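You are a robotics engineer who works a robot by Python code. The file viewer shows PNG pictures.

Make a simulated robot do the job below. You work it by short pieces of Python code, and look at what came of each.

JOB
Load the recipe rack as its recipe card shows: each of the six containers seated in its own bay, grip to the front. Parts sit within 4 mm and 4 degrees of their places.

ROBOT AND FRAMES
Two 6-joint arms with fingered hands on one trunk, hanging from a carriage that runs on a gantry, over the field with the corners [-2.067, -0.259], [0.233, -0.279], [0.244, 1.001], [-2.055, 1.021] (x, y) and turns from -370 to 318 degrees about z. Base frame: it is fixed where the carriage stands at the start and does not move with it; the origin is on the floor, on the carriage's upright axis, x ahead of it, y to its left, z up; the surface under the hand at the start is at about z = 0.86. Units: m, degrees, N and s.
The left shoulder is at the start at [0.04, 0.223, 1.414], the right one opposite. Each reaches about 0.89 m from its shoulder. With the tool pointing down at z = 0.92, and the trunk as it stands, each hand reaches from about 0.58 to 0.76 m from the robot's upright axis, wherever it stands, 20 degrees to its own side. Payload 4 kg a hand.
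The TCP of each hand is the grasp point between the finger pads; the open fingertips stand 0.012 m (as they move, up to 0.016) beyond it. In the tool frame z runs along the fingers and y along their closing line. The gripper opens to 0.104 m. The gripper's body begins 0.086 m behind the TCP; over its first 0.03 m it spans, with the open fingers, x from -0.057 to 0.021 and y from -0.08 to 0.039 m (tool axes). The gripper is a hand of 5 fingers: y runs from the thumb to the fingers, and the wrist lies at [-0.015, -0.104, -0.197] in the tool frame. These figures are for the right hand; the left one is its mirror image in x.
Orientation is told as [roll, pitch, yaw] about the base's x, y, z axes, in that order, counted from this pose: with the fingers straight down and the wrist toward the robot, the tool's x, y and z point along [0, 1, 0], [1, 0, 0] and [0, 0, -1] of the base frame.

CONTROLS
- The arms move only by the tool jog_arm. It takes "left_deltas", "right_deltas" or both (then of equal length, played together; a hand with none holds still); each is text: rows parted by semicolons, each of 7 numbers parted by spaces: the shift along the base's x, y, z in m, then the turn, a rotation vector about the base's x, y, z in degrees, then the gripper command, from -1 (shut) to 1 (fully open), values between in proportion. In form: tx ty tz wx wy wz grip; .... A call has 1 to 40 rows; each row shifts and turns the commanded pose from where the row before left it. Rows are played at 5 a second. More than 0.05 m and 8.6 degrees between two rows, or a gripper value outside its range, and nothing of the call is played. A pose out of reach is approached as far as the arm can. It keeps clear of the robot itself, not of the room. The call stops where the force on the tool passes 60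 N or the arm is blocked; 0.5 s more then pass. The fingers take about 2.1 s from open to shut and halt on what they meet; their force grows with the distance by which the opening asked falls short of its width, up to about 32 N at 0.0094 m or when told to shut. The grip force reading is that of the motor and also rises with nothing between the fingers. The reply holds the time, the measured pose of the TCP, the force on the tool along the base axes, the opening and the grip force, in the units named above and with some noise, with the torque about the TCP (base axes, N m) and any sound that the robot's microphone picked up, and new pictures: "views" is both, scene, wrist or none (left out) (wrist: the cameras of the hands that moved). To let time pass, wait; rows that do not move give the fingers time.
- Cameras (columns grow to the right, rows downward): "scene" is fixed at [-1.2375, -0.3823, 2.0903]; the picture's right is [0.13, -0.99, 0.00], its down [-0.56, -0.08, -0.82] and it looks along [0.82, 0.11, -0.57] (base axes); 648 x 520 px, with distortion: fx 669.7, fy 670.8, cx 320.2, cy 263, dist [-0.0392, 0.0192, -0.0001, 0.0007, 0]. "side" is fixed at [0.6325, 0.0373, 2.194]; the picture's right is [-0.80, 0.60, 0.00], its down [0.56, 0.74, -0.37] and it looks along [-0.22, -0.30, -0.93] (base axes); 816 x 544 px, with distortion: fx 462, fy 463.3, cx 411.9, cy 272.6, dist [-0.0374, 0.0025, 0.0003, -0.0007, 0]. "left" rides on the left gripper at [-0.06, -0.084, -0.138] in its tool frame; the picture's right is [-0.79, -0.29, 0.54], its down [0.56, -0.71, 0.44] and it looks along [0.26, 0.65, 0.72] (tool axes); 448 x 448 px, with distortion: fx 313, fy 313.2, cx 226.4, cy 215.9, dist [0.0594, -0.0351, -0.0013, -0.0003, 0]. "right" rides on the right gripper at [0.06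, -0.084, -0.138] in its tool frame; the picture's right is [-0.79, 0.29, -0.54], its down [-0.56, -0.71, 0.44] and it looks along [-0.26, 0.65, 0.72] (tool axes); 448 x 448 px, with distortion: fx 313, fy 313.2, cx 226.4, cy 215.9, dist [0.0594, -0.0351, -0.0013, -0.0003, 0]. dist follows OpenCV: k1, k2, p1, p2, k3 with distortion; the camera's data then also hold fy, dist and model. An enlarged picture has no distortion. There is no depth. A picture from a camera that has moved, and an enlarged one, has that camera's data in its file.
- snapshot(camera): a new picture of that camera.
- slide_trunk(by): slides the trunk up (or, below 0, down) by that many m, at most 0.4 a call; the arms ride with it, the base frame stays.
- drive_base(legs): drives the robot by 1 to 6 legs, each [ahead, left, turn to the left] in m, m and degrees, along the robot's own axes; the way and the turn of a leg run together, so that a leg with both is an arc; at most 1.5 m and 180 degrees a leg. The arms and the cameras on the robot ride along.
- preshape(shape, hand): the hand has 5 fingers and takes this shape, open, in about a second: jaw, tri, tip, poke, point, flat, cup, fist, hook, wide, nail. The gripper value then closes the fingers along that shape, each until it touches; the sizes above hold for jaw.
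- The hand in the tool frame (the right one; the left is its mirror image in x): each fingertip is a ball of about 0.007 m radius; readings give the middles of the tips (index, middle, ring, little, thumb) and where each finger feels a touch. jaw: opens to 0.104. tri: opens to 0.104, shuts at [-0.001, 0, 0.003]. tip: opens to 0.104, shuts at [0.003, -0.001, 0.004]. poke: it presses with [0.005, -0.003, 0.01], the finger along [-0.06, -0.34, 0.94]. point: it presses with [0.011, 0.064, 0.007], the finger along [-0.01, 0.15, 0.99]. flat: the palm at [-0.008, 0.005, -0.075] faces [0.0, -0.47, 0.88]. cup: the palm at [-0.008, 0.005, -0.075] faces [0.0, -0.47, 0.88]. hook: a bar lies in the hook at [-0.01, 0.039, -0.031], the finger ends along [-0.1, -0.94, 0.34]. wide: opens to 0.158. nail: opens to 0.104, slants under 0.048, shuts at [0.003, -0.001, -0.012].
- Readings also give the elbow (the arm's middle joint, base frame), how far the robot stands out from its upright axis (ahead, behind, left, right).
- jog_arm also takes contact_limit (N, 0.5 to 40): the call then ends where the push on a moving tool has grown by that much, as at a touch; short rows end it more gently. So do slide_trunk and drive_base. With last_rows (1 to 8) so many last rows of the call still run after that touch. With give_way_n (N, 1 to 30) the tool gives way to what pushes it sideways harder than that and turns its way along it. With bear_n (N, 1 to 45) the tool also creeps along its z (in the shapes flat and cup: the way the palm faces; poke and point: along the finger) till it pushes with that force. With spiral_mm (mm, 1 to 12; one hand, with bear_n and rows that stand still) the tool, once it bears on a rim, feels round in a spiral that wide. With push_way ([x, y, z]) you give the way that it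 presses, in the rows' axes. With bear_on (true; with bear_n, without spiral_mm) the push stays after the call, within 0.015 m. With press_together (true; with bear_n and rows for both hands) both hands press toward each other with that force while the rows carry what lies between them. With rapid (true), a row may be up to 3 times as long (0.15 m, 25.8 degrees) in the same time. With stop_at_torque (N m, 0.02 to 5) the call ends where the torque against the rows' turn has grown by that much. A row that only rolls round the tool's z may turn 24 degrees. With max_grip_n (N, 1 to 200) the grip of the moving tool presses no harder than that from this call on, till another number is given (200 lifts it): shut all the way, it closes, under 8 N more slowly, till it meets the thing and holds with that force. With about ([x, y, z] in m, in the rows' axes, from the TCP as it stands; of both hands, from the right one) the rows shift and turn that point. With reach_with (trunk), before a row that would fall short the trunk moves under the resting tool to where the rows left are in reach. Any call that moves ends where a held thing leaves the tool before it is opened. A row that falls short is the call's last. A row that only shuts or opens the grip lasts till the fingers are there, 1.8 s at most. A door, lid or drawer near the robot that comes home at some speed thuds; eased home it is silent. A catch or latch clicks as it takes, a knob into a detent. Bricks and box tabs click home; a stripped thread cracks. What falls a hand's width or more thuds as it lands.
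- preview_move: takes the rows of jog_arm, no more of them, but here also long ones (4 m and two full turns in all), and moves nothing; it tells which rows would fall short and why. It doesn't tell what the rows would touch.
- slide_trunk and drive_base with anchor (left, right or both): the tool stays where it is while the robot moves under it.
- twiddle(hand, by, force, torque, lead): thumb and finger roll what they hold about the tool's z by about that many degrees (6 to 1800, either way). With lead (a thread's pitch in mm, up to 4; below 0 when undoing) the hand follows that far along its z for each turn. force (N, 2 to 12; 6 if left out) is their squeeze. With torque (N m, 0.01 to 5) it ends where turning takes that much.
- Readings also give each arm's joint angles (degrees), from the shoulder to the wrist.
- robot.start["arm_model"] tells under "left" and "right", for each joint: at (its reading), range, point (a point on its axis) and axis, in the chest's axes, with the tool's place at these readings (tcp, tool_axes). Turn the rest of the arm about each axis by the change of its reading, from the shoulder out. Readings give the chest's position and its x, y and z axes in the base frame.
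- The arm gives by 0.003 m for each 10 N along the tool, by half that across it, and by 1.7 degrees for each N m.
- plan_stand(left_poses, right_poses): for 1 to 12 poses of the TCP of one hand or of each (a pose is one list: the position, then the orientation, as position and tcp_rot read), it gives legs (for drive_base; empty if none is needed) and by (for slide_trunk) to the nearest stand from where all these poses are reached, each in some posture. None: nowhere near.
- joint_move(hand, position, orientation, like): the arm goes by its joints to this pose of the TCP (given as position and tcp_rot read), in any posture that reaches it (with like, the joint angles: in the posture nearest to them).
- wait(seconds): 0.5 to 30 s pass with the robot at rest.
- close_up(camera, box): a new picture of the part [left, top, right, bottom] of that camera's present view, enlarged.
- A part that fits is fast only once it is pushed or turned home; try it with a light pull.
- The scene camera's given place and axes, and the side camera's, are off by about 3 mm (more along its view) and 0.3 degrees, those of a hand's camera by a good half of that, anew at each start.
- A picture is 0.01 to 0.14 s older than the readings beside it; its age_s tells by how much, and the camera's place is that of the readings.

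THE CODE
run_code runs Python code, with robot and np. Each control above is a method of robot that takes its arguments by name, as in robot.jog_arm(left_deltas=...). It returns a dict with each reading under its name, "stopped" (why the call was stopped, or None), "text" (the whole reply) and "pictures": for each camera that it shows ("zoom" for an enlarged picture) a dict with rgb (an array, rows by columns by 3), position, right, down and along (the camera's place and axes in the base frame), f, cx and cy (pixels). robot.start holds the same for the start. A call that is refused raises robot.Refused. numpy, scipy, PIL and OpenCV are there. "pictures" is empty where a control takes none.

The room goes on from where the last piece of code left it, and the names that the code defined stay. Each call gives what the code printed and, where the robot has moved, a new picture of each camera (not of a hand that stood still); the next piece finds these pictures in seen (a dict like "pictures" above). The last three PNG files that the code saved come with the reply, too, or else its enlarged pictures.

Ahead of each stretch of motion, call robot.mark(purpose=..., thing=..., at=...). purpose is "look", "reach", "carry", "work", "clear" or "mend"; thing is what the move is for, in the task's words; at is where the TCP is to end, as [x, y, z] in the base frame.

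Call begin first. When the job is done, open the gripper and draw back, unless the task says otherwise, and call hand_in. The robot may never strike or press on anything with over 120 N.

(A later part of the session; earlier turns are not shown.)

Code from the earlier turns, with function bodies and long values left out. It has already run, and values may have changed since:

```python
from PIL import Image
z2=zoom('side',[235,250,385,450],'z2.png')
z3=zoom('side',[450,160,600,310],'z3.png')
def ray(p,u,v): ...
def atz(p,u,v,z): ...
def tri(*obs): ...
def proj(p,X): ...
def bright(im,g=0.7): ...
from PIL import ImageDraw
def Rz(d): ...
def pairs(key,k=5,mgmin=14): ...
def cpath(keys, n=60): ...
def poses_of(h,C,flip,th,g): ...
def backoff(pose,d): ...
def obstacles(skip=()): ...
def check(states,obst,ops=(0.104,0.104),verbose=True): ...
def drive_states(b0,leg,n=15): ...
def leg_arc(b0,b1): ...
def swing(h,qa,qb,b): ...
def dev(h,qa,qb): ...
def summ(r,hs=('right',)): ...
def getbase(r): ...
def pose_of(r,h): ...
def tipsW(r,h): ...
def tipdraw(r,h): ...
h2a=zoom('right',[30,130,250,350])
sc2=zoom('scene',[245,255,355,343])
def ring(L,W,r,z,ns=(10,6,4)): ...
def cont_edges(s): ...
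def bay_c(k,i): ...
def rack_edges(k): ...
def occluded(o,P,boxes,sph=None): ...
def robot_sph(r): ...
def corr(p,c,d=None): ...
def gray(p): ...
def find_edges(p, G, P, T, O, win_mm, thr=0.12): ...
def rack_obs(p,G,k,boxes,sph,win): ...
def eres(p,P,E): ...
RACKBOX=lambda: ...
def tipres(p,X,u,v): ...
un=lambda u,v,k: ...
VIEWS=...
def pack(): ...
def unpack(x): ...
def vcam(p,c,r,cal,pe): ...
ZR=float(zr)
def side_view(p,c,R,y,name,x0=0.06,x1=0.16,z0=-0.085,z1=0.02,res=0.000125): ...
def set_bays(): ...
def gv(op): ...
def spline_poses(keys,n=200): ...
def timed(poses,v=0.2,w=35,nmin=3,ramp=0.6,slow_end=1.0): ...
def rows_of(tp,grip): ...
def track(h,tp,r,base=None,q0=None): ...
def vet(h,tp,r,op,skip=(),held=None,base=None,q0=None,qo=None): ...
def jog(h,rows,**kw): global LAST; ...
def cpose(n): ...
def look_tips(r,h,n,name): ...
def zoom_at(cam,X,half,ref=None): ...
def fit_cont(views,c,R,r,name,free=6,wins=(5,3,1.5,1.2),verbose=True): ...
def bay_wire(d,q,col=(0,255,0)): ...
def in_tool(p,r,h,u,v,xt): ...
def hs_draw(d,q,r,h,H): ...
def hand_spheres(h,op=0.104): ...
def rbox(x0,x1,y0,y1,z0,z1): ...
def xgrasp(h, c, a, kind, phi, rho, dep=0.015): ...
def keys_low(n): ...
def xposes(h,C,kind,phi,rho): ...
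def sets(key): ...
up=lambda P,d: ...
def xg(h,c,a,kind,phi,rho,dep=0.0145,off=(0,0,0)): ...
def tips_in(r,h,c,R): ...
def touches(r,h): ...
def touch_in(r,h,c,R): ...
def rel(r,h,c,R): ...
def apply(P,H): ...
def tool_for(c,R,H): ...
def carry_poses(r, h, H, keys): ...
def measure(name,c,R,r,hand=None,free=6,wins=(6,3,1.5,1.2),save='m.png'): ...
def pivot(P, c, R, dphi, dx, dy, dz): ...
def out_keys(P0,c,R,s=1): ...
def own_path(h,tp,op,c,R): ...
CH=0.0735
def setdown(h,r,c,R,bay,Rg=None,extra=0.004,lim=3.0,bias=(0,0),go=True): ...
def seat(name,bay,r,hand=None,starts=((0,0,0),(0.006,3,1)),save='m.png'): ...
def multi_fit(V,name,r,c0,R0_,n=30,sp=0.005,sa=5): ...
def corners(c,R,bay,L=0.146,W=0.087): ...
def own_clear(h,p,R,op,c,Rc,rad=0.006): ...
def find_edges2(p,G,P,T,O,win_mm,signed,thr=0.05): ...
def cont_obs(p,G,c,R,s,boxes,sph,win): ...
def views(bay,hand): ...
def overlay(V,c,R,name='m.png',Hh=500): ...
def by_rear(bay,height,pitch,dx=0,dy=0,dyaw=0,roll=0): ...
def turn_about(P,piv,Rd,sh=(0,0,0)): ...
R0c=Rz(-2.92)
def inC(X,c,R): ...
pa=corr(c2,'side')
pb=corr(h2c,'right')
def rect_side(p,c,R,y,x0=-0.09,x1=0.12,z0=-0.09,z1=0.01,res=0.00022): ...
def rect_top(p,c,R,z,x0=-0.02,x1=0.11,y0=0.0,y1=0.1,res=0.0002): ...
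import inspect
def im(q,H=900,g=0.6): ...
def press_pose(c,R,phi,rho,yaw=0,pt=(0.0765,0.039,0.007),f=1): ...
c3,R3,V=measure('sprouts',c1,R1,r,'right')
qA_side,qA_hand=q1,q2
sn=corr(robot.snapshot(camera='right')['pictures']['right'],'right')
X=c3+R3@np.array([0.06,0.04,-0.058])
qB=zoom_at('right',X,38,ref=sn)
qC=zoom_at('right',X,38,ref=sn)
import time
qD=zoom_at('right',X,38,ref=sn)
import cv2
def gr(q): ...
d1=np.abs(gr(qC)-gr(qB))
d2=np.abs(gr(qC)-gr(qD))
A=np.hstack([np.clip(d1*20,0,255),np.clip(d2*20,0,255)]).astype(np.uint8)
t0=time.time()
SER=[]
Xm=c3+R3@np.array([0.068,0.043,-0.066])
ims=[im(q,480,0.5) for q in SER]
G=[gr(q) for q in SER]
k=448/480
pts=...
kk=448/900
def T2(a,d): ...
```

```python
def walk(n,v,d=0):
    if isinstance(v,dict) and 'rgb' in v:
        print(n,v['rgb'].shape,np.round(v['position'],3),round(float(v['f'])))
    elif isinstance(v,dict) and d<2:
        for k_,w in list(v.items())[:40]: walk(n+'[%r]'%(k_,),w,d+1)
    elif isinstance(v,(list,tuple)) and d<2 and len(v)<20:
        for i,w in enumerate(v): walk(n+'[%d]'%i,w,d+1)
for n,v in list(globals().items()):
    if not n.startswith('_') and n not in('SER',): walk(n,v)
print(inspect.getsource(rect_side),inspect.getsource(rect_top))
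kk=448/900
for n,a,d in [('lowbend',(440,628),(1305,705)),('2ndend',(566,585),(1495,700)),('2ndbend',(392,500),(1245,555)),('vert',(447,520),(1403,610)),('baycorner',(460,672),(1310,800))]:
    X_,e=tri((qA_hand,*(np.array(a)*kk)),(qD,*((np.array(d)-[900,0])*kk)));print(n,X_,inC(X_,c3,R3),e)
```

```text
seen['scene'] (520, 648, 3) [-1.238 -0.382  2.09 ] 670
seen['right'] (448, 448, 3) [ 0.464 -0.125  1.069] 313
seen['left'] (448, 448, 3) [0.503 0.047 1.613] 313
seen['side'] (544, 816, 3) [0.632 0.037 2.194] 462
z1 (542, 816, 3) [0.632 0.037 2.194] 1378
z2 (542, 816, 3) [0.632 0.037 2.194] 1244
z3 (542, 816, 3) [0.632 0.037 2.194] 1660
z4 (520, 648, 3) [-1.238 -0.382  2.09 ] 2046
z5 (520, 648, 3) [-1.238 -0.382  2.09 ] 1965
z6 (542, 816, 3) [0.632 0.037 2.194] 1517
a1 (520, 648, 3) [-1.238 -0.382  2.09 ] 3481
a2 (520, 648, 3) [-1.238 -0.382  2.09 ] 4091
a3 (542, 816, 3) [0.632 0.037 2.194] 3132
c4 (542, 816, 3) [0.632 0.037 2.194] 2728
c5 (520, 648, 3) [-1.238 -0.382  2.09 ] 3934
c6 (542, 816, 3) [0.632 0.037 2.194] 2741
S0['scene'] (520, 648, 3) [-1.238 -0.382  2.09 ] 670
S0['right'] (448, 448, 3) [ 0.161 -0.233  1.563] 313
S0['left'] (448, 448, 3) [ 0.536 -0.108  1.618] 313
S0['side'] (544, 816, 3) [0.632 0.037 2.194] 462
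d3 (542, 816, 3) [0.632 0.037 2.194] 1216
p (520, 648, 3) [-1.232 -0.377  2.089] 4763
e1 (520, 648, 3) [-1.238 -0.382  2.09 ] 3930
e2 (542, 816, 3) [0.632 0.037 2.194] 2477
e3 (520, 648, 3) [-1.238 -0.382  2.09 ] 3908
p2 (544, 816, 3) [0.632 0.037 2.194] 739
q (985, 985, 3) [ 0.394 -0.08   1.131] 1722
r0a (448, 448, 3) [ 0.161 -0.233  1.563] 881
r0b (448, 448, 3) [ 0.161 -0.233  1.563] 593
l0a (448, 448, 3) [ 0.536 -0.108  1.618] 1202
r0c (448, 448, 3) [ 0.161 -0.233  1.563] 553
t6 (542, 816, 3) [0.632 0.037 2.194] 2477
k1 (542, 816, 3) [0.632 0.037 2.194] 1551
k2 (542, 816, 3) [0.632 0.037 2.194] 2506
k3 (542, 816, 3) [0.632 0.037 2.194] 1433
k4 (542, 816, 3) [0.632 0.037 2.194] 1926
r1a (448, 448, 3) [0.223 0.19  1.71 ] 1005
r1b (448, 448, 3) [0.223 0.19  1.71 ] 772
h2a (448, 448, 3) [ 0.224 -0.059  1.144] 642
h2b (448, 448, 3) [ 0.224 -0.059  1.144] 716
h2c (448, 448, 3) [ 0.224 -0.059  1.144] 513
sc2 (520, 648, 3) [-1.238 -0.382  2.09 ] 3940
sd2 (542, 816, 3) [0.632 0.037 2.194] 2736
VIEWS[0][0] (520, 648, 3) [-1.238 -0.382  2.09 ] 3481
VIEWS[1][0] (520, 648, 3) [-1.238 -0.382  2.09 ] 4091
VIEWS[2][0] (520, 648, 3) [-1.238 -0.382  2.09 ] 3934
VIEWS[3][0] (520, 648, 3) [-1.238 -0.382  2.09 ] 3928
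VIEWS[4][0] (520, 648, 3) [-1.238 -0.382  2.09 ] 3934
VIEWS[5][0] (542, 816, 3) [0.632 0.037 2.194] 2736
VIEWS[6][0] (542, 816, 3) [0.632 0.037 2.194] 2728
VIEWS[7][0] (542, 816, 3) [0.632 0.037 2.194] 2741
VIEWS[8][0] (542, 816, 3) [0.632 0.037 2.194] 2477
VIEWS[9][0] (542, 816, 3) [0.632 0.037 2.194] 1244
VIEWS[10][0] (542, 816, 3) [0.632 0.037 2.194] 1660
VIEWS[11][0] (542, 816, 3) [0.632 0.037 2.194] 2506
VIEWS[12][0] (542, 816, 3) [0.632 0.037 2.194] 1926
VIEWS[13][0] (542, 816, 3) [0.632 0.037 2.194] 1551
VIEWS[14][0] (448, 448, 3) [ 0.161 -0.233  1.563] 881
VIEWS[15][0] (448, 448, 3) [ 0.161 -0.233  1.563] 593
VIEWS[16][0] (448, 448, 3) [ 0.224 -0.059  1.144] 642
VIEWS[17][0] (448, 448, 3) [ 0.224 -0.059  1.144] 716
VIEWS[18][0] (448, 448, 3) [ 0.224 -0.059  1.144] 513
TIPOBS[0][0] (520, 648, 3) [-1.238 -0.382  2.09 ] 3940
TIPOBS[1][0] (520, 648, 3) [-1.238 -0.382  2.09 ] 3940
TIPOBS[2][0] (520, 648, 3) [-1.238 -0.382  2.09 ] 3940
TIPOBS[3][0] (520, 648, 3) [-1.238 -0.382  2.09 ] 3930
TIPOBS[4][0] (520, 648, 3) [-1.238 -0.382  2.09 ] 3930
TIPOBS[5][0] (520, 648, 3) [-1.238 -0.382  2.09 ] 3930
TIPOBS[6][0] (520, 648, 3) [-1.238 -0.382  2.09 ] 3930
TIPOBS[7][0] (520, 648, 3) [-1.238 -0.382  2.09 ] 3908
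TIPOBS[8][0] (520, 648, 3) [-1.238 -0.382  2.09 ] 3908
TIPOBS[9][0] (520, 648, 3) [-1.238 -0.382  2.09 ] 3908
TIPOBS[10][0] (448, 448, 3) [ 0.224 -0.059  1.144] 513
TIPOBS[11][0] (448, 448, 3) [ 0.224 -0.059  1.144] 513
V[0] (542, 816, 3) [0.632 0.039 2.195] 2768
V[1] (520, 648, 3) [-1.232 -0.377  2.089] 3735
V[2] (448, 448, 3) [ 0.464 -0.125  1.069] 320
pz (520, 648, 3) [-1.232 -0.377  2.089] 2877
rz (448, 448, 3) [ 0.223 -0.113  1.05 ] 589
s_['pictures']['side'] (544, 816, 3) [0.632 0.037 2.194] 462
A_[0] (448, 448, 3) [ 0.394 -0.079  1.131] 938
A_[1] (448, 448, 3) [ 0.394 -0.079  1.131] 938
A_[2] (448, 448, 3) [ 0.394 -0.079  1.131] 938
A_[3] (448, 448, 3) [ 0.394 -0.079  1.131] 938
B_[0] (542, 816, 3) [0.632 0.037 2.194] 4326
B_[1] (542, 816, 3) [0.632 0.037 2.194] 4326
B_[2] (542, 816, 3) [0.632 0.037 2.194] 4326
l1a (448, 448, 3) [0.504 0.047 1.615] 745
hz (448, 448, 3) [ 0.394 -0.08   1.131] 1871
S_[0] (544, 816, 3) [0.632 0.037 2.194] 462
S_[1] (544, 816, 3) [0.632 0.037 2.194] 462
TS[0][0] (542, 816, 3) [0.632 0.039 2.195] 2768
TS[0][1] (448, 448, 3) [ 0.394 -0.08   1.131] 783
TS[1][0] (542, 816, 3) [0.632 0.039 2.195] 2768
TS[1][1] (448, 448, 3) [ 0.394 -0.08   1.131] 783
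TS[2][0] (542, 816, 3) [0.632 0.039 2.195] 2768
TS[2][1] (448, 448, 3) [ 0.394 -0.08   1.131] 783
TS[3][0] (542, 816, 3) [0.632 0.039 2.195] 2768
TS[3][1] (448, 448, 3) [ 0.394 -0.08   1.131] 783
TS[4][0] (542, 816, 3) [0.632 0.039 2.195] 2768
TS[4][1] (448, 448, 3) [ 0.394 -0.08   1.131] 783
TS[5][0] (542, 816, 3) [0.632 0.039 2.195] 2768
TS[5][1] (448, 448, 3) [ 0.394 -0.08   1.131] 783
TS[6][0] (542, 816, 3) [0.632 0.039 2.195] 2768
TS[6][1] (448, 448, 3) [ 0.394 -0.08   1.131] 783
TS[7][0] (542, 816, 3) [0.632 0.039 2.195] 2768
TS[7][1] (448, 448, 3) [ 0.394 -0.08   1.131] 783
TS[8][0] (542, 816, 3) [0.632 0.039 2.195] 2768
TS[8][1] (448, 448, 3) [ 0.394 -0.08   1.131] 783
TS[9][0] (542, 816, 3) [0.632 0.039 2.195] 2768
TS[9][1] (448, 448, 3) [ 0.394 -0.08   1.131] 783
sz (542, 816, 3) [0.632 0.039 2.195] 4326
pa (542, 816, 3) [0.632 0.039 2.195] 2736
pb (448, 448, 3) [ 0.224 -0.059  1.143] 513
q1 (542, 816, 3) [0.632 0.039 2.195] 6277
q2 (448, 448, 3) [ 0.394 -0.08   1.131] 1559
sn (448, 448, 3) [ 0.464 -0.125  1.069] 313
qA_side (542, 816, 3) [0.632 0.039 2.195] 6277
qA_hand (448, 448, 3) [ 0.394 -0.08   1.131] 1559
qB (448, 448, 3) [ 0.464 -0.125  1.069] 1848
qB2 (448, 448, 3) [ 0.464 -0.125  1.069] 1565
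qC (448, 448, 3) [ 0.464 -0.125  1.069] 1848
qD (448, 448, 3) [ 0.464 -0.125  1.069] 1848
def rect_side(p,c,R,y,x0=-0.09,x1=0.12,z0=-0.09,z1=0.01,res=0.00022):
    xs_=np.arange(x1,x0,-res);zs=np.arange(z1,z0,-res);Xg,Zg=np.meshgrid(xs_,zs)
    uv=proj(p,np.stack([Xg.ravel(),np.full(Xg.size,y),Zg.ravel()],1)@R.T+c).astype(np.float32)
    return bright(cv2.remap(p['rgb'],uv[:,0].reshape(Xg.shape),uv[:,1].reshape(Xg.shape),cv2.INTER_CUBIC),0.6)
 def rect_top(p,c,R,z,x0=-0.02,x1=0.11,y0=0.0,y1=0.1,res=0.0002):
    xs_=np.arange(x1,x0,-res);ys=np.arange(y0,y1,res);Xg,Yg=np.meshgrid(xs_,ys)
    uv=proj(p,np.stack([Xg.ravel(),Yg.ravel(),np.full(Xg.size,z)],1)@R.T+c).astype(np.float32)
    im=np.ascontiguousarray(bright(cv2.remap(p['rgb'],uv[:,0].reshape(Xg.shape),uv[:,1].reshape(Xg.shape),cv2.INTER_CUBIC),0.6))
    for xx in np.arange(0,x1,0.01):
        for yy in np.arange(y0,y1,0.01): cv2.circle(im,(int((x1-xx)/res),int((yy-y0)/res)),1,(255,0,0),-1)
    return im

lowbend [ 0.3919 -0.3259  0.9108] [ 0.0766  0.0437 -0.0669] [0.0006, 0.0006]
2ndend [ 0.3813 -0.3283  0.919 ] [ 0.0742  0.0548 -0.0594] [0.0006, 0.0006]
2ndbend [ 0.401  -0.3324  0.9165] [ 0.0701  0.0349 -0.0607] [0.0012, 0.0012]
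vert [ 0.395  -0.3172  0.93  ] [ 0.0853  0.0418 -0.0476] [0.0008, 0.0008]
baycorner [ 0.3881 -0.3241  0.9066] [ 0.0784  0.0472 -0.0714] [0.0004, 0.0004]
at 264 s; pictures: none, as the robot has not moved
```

```python
print(R0c, [ (i,v[1:]) for i,v in enumerate(VIEWS)])
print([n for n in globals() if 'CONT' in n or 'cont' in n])
Image.fromarray(np.hstack([im(pa,750,0.6),im(pb,750,0.6)])).save('a.png')
Image.fromarray(np.hstack([im(sc2,800,0.6),im(h2a,800,0.6)])).save('b.png')
```

```text
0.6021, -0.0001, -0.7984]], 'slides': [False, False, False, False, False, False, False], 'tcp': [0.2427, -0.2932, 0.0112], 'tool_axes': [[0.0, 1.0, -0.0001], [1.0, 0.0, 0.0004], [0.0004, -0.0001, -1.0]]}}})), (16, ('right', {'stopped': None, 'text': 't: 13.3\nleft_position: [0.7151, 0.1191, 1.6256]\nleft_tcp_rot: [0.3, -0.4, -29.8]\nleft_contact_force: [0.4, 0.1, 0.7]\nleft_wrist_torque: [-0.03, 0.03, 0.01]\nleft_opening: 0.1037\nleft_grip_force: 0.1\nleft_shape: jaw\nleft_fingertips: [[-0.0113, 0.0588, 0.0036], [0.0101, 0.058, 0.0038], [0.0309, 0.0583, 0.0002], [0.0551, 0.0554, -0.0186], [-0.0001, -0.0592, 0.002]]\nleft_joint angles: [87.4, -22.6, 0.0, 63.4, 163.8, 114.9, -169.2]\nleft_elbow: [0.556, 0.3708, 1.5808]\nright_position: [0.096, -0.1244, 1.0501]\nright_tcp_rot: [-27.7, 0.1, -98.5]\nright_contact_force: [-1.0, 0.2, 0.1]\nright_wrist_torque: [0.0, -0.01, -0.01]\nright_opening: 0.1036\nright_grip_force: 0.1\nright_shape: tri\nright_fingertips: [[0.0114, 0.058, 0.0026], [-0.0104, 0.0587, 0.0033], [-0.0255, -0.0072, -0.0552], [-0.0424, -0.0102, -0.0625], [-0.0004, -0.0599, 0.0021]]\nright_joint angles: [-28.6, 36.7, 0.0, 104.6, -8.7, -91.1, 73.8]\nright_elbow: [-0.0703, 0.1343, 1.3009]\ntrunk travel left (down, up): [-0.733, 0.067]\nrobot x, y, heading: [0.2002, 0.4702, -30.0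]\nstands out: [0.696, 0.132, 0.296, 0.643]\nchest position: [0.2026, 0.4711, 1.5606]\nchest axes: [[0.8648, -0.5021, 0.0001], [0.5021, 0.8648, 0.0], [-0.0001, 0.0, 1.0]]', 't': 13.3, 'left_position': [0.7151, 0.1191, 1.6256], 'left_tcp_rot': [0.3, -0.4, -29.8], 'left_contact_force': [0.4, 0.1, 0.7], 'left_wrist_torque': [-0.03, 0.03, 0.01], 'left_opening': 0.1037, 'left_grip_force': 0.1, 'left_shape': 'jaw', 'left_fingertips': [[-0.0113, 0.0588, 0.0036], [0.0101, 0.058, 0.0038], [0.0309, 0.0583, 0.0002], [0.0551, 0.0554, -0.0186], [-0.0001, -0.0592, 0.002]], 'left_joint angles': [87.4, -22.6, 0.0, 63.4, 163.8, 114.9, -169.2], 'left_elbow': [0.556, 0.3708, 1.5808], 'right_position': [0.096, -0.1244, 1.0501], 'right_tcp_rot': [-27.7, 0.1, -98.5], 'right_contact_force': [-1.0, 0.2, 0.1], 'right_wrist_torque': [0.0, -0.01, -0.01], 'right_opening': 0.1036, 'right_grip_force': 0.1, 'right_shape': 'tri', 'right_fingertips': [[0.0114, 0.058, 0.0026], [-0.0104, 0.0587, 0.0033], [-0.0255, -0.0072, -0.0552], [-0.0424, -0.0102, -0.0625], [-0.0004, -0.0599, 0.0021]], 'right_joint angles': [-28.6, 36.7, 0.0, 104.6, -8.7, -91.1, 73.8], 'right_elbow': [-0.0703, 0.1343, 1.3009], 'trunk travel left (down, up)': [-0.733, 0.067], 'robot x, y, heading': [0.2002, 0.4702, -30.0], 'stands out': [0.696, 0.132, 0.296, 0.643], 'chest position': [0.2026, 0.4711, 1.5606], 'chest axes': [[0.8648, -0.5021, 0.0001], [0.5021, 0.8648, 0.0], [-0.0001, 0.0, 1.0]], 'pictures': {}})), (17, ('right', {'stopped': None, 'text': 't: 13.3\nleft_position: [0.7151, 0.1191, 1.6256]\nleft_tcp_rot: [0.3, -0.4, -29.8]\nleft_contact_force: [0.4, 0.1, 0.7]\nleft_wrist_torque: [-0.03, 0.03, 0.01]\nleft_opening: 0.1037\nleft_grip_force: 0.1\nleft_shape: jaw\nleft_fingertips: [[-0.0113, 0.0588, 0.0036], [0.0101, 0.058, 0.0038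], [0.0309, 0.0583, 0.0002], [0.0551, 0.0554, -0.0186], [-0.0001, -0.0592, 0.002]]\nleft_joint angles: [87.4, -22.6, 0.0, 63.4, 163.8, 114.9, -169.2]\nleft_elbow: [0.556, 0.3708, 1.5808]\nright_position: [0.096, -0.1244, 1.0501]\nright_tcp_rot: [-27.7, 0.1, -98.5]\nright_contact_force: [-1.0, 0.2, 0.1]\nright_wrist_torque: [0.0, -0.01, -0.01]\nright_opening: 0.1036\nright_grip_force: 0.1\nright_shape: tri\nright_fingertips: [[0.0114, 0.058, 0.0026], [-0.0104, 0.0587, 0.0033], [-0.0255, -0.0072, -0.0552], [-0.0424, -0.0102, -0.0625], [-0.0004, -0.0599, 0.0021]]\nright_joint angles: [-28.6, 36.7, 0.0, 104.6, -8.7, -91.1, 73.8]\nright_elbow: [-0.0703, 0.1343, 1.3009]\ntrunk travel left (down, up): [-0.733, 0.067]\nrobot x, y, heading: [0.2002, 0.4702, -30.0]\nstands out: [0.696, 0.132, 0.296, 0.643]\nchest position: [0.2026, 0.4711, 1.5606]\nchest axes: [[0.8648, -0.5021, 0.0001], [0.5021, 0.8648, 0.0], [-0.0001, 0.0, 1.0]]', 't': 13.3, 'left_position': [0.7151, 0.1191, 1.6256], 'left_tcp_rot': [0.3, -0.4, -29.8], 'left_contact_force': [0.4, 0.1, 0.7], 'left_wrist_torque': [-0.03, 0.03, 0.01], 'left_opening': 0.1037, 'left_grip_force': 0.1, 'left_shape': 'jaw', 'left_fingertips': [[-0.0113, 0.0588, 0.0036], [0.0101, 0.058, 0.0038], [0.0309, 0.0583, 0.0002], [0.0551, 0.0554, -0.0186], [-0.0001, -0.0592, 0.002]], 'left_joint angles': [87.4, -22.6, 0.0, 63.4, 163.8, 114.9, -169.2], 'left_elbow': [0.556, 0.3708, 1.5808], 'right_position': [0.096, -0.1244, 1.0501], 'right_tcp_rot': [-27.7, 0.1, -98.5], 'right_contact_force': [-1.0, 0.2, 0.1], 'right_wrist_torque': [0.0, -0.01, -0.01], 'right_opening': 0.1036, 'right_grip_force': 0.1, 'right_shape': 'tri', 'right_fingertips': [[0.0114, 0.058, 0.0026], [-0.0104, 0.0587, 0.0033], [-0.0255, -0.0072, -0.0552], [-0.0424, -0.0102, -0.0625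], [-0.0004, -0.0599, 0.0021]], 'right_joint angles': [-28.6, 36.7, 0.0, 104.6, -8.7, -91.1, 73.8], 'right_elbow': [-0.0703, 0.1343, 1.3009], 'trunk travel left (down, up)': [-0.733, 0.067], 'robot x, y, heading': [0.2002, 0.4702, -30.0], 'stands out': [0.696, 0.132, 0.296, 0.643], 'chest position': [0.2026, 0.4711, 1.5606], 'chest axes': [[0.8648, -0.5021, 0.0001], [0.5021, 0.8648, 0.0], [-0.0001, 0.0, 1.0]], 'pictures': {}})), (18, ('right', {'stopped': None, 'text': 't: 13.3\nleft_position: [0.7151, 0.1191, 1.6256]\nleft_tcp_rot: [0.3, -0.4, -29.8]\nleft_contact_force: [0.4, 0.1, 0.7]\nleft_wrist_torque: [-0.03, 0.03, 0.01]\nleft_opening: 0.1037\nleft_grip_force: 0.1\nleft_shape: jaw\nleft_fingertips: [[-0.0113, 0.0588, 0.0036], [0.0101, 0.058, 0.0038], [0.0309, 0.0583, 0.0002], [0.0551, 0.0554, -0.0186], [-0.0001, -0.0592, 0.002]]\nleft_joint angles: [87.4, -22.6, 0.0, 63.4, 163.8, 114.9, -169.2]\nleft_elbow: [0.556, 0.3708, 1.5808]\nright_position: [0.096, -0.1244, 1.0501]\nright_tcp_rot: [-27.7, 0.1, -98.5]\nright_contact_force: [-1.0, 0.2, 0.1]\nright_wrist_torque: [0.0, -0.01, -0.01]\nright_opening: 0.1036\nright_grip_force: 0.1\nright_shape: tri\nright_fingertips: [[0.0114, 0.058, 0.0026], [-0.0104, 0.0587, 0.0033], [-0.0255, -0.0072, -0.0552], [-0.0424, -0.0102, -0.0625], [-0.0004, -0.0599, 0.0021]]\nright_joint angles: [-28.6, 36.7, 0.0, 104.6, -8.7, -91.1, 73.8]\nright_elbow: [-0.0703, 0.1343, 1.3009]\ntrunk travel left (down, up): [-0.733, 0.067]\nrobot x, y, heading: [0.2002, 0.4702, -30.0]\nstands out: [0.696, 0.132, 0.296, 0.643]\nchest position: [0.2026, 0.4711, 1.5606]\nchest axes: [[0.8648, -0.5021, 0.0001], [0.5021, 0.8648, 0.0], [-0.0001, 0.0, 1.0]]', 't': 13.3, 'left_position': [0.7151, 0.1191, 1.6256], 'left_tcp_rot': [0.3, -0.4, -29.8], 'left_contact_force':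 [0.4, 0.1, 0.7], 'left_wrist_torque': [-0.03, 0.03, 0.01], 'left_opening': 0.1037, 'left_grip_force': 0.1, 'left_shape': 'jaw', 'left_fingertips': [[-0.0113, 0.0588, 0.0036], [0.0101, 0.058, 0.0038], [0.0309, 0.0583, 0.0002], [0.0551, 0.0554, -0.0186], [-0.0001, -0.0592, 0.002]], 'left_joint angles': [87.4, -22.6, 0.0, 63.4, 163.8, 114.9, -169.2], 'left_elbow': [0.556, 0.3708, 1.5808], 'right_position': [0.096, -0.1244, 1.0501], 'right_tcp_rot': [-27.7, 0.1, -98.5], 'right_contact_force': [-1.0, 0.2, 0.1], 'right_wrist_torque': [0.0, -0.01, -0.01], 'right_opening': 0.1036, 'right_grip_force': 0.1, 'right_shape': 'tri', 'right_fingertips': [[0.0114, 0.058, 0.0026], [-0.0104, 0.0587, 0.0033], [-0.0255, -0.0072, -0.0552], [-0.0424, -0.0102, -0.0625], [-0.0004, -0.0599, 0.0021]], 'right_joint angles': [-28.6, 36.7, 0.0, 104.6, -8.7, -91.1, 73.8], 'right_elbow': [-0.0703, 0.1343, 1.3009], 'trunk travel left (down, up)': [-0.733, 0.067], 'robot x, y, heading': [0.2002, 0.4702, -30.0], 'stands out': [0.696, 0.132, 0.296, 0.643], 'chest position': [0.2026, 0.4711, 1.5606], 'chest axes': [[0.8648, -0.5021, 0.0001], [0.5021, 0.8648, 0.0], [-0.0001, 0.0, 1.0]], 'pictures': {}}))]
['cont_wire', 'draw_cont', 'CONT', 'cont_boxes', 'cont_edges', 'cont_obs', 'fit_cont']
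at 264 s; pictures: a.png, b.png
```

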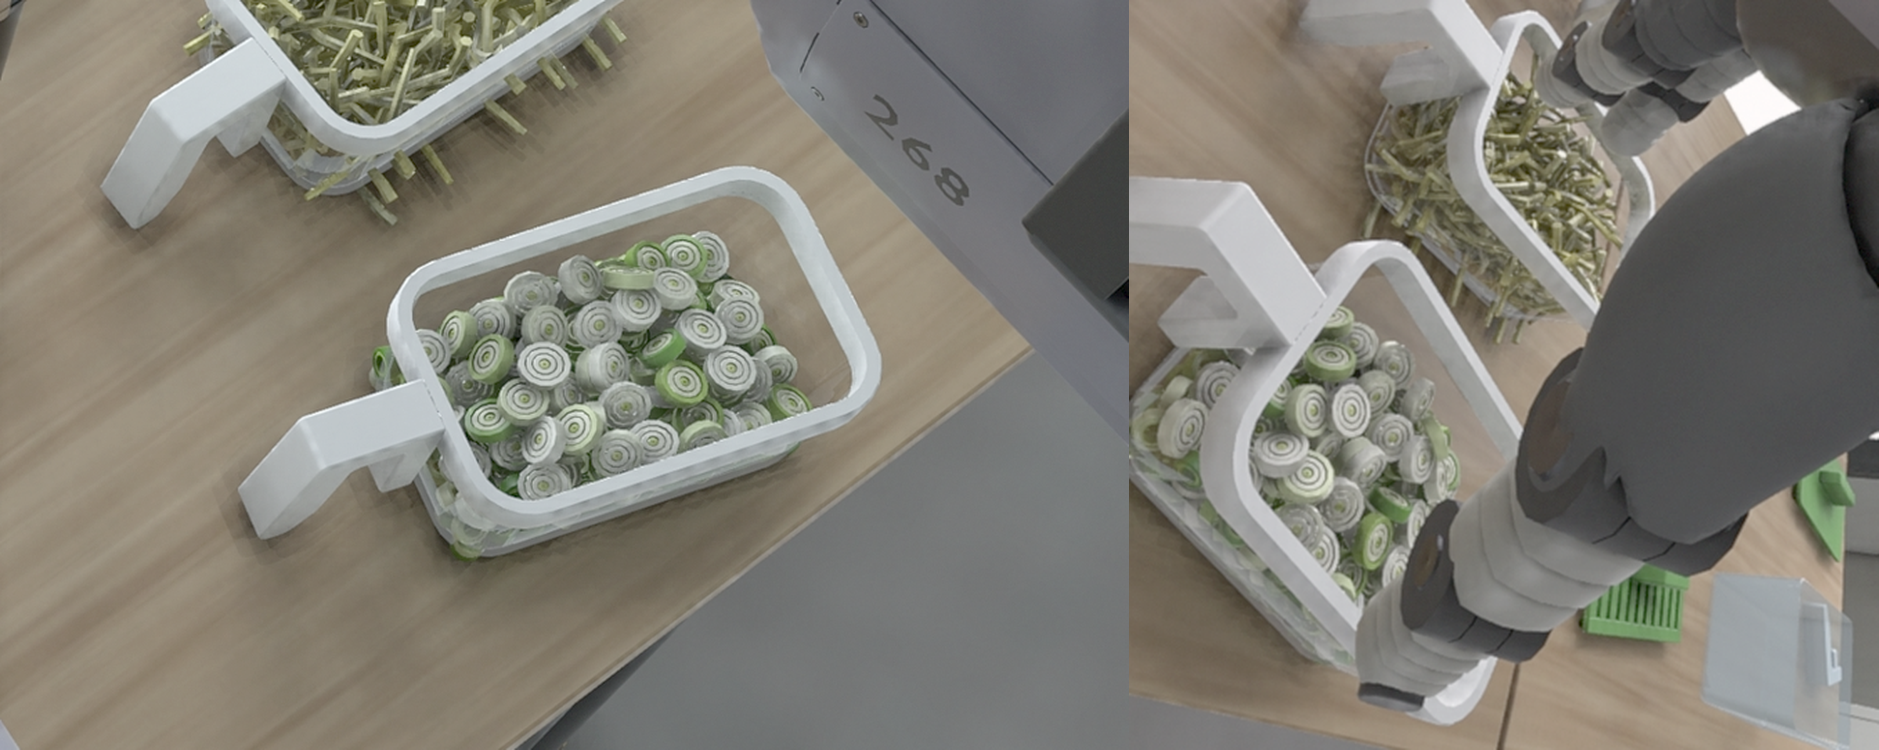

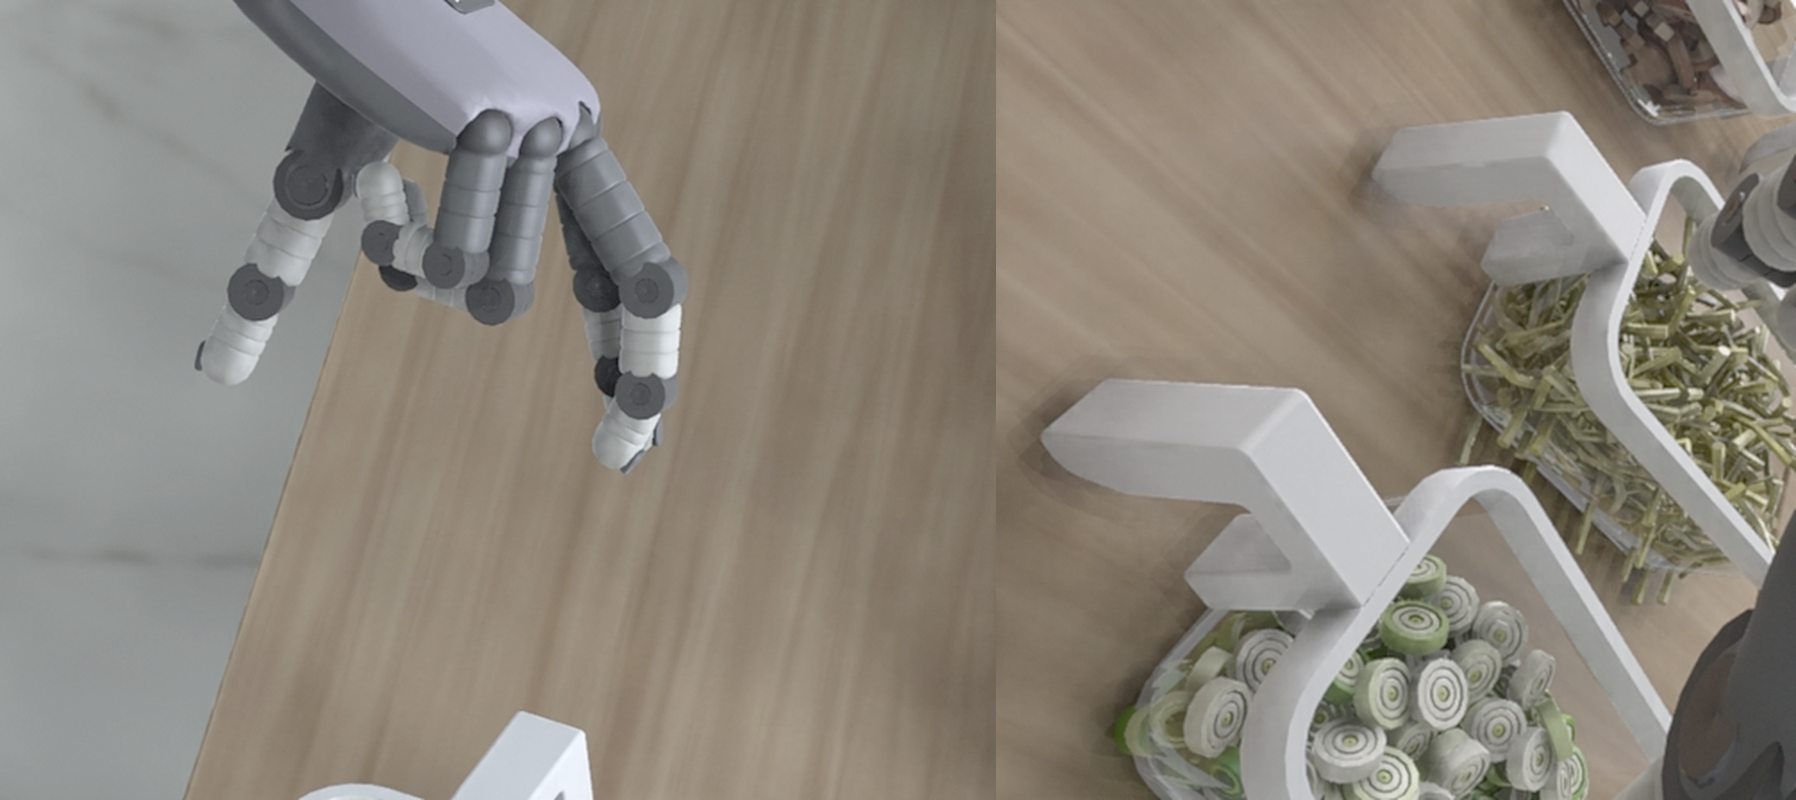

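```python
print(np.round(R0c,3))
ka=542/750
gA=atz(pa,255*ka,42*ka,ZR);gB=atz(pa,284*ka,72*ka,ZR);gC=atz(pa,152*ka,101*ka,ZR);gD=atz(pa,180*ka,131*ka,ZR)
print(gA,gB,gC,gD)
m0=(gA+gB)/2;m1=(gC+gD)/2;a0=np.degrees(np.arctan2(*(m1-m0)[[1,0]]));c00=m0-Rz(a0)@[0.081,0,0];print(a0,c00)
r13=VIEWS[16][2]
h2aC=corr(h2a,'right')
c00,R00=fit_cont([pa,pb,h2aC,corr(z2,'side'),corr(z3,'side')],c00,Rz(a0),r13,'sprouts',3,(8,5,3,1.5,1.2))
ims=[rect_top(pa,c00,R00,z,x0=-0.09,x1=0.11,y0=0.0,y1=0.09) for z in(-0.066,)]+[rect_top(qA_side,c3,R3,z,x0=-0.09,x1=0.11,y0=0.0,y1=0.09) for z in(-0.066,)]
ims2=[rect_side(h2aC,c00,R00,0.055,res=0.00023),rect_side(pb,c00,R00,0.055,res=0.00023)]
W=min(i.shape[1] for i in ims2)
A=np.vstack(ims);B=np.vstack(ims2)
Hm=min(A.shape[0],B.shape[0])
Image.fromarray(np.hstack([A[:Hm],B[:Hm]])).save('a.png')
```

```text
[[ 0.999  0.051  0.   ]
 [-0.051  0.999  0.   ]
 [ 0.     0.     1.   ]]
[ 0.0059 -0.2909  0.934 ] [ 0.0055 -0.2751  0.934 ] [ 0.0525 -0.2952  0.934 ] [ 0.0523 -0.2797  0.934 ]
-5.531216157233009 [-0.0749 -0.2752  0.934 ]
sprouts c [-0.0744 -0.2787  0.934 ] roll,pitch(+=nose up),heading [ 0.    0.   -2.97] n [63, 86, 92, 115] med [0.13, 0.45, 0.47, 0.21]
at 264 s; pictures: a.png
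```

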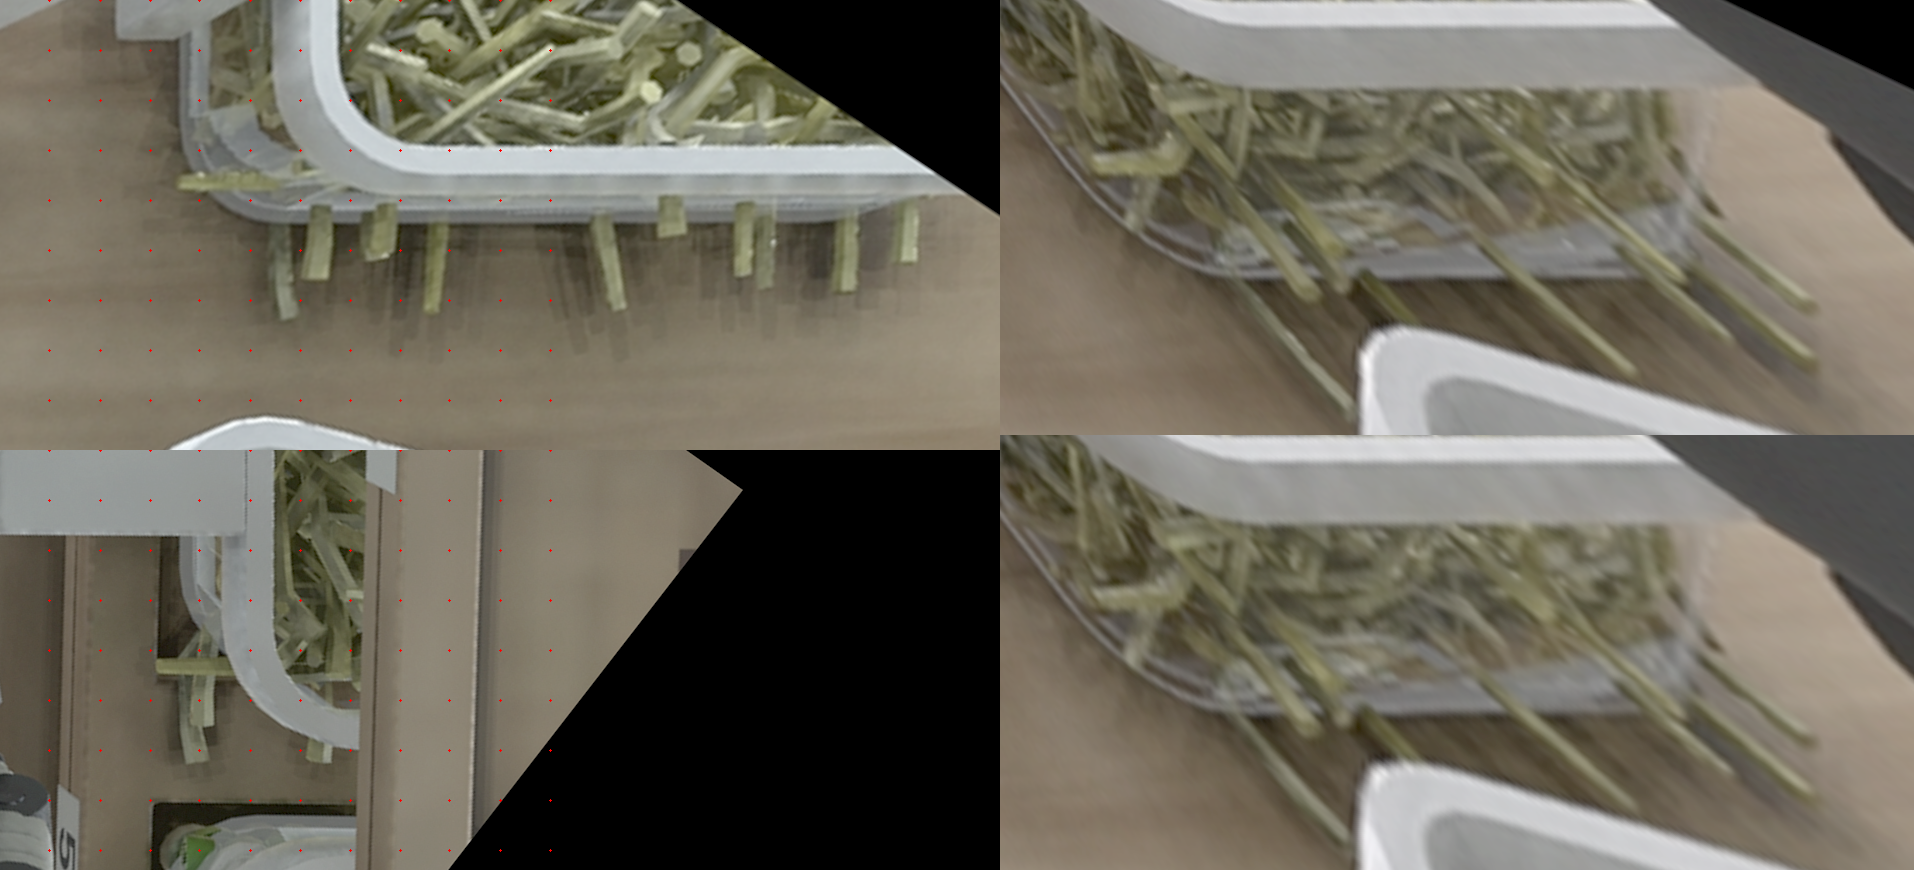

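```python
Xt=c3+R3@np.array([0.02,-0.005,-0.012])
SER2=[zoom_at('right',Xt,55,ref=sn) for i in range(6)]
G=[gr(q) for q in SER2]
# align by homography then diff
out=[]
for g_ in G[1:4]:
    fl=cv2.calcOpticalFlowFarneback(G[0].astype(np.uint8),g_.astype(np.uint8),None,0.5,3,15,5,5,1.1,0)
    out.append(fl)
def flowim(fl): 
    return np.clip(np.dstack([128+fl[...,0]*14,128+fl[...,1]*14,128+0*fl[...,0]]),0,255).astype(np.uint8)
top=np.hstack([im(SER2[i],448,0.5) for i in range(4)])
bot=np.hstack([im(SER2[5],448,0.5)]+[flowim(f_) for f_ in out])
Image.fromarray(np.vstack([top,bot])).save('a.png')
```

```text
at 269 s; pictures: a.png
```

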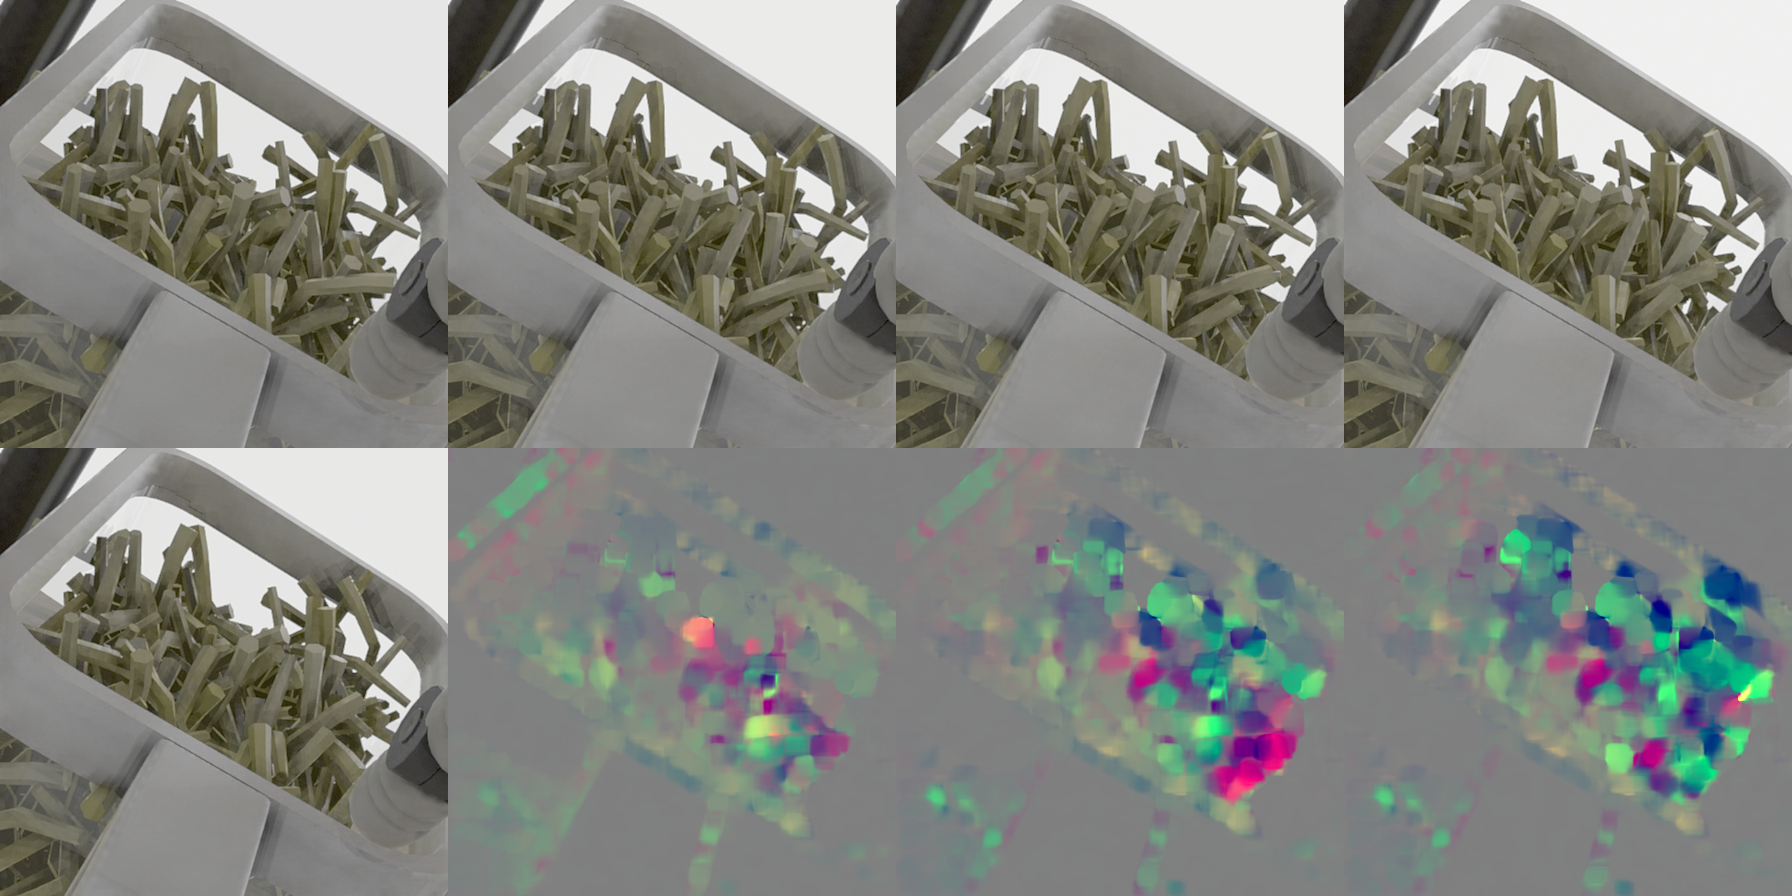

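```python
X2=c3+R3@np.array([0.062,-0.052,-0.06])
qE=zoom_at('side',X2,24);qF=zoom_at('right',X2,32,ref=sn)
Image.fromarray(np.hstack([im(qE,750,0.5),im(qF,750,0.5)])).save('a.png')
```

```text
at 272 s; pictures: a.png
```

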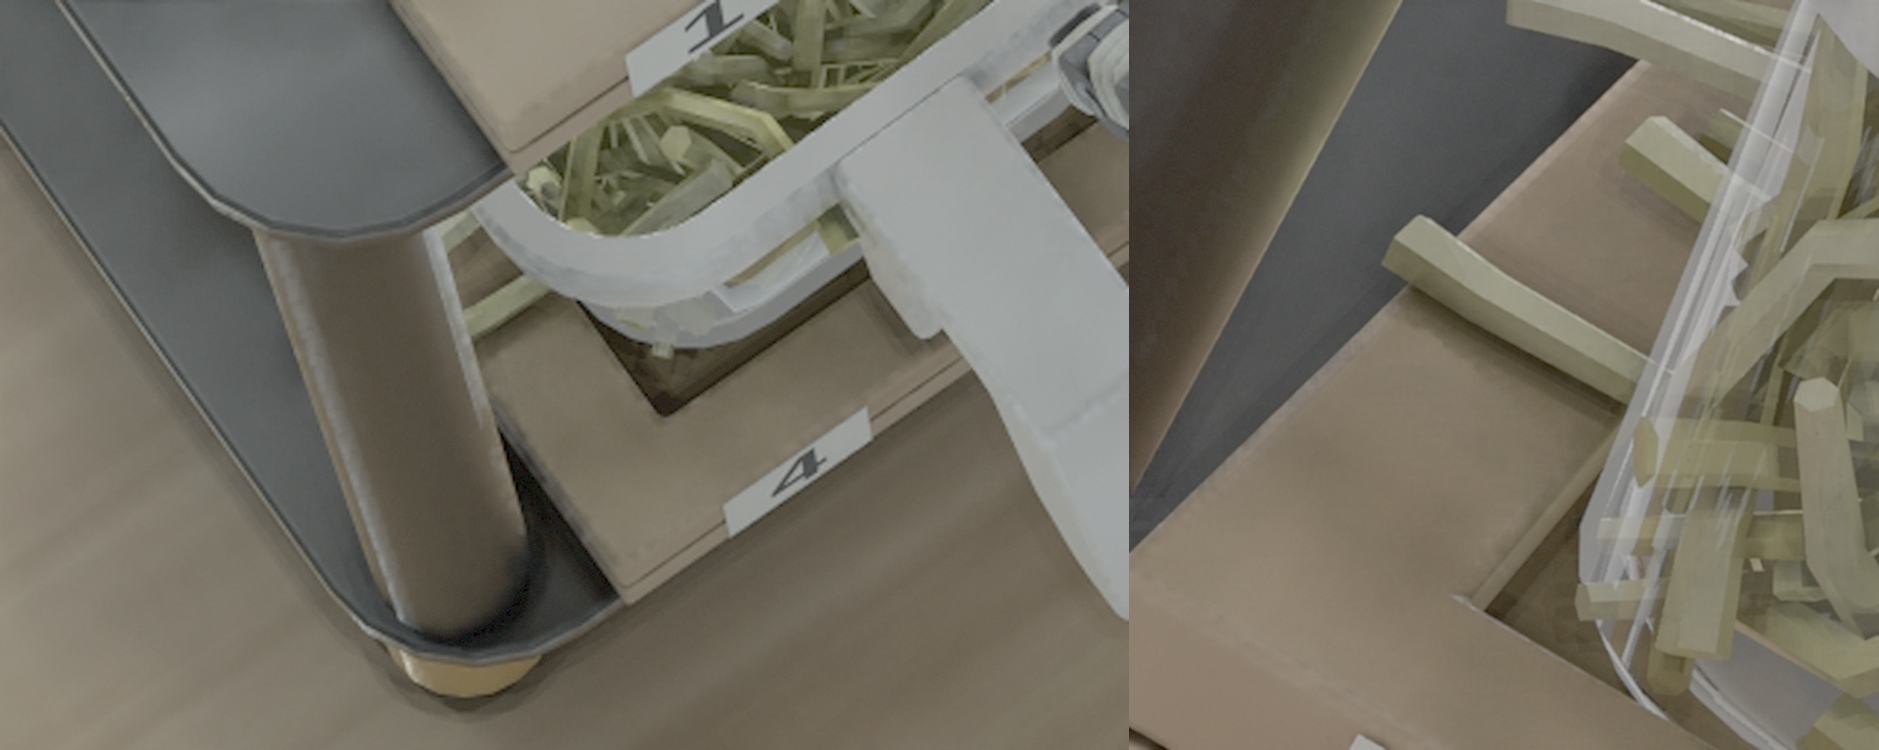

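```python
ks=542/750;kh=448/750
def plane(p,a,b):
    o,d1=ray(p,*a);_,d2=ray(p,*b);n=np.cross(d1,d2);return o,n/np.linalg.norm(n)
o,n=plane(qE,np.array((545,285))*ks,np.array((470,325))*ks)
for u,v in[(1640,385),(1560,340),(1480,293),(1403,240)]:
    o2,d=ray(qF,(u-1129)*kh,v*kh);X_=o2+d*((o-o2)@n)/(d@n);print(X_,inC(X_,c3,R3))
print('bay corner',tri((qE,668*ks,416*ks),(qF,(1480-1129)*kh,610*kh)))
o,n=plane(qA_side,np.array((590,392))*ks,np.array((680,325))*ks)
for u,v in[(1305,705),(1420,755),(1540,812)]:
    o2,d=ray(qD,(u-900)*kk,v*kk);X_=o2+d*((o-o2)@n)/(d@n);print(X_,inC(X_,c3,R3))
print('low end',tri((qA_side,682*ks,322*ks),(qD,640*kk,815*kk)))
```

```text
[ 0.4814 -0.3506  0.9097] [ 0.0517 -0.0457 -0.0626]
[ 0.4876 -0.3517  0.9087] [ 0.0506 -0.052  -0.0632]
[ 0.4939 -0.3527  0.9079] [ 0.0496 -0.0583 -0.0636]
[ 0.5001 -0.3535  0.9079] [ 0.0488 -0.0645 -0.0632]
bay corner (array([ 0.4802, -0.3263,  0.9056]), [0.0005, 0.0005])
[ 0.3898 -0.3325  0.9064] [ 0.0699  0.0455 -0.0715]
[ 0.3807 -0.3324  0.9078] [ 0.0701  0.0546 -0.0707]
[ 0.3708 -0.3324  0.9088] [ 0.0701  0.0646 -0.0703]
low end (array([ 0.3719, -0.3322,  0.9089]), [0.001, 0.001])
at 272 s; pictures: none, as the robot has not moved
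```

```python
ends=dict(low=(391,218),far=(391,196),a=(410,176),b=(448,180),c=(521,131),d=(522,88),e=(561,82),f=(572,80),g=(606,66),h=(621,37))
P_=h2aC
uv0=proj(P_,c00+R00@np.array([0.0,0.052,-0.058]))[0]
box_=[int(uv0[0]-85),int(uv0[1]-75),int(uv0[0]+85),int(uv0[1]+75)]
I=Image.fromarray(bright(P_['rgb'],0.55)).crop(box_).resize((170*8,150*8),Image.BICUBIC);d=ImageDraw.Draw(I)
for n,(u,v) in ends.items():
    for z in (0.005,0.010,0.015,0.02,0.025,0.03):
        X_=atz(pa,u*ka,v*ka,ZR-CH+z);uv=(proj(P_,X_)[0]-box_[:2]+0.5)*8
        d.ellipse([uv[0]-2,uv[1]-2,uv[0]+2,uv[1]+2],fill='red' if z<0.016 else 'cyan')
        if z==0.005: d.text((uv[0]-12,uv[1]+4),n,fill='yellow')
I.save('a.png')
```

```text
at 272 s; pictures: a.png
```

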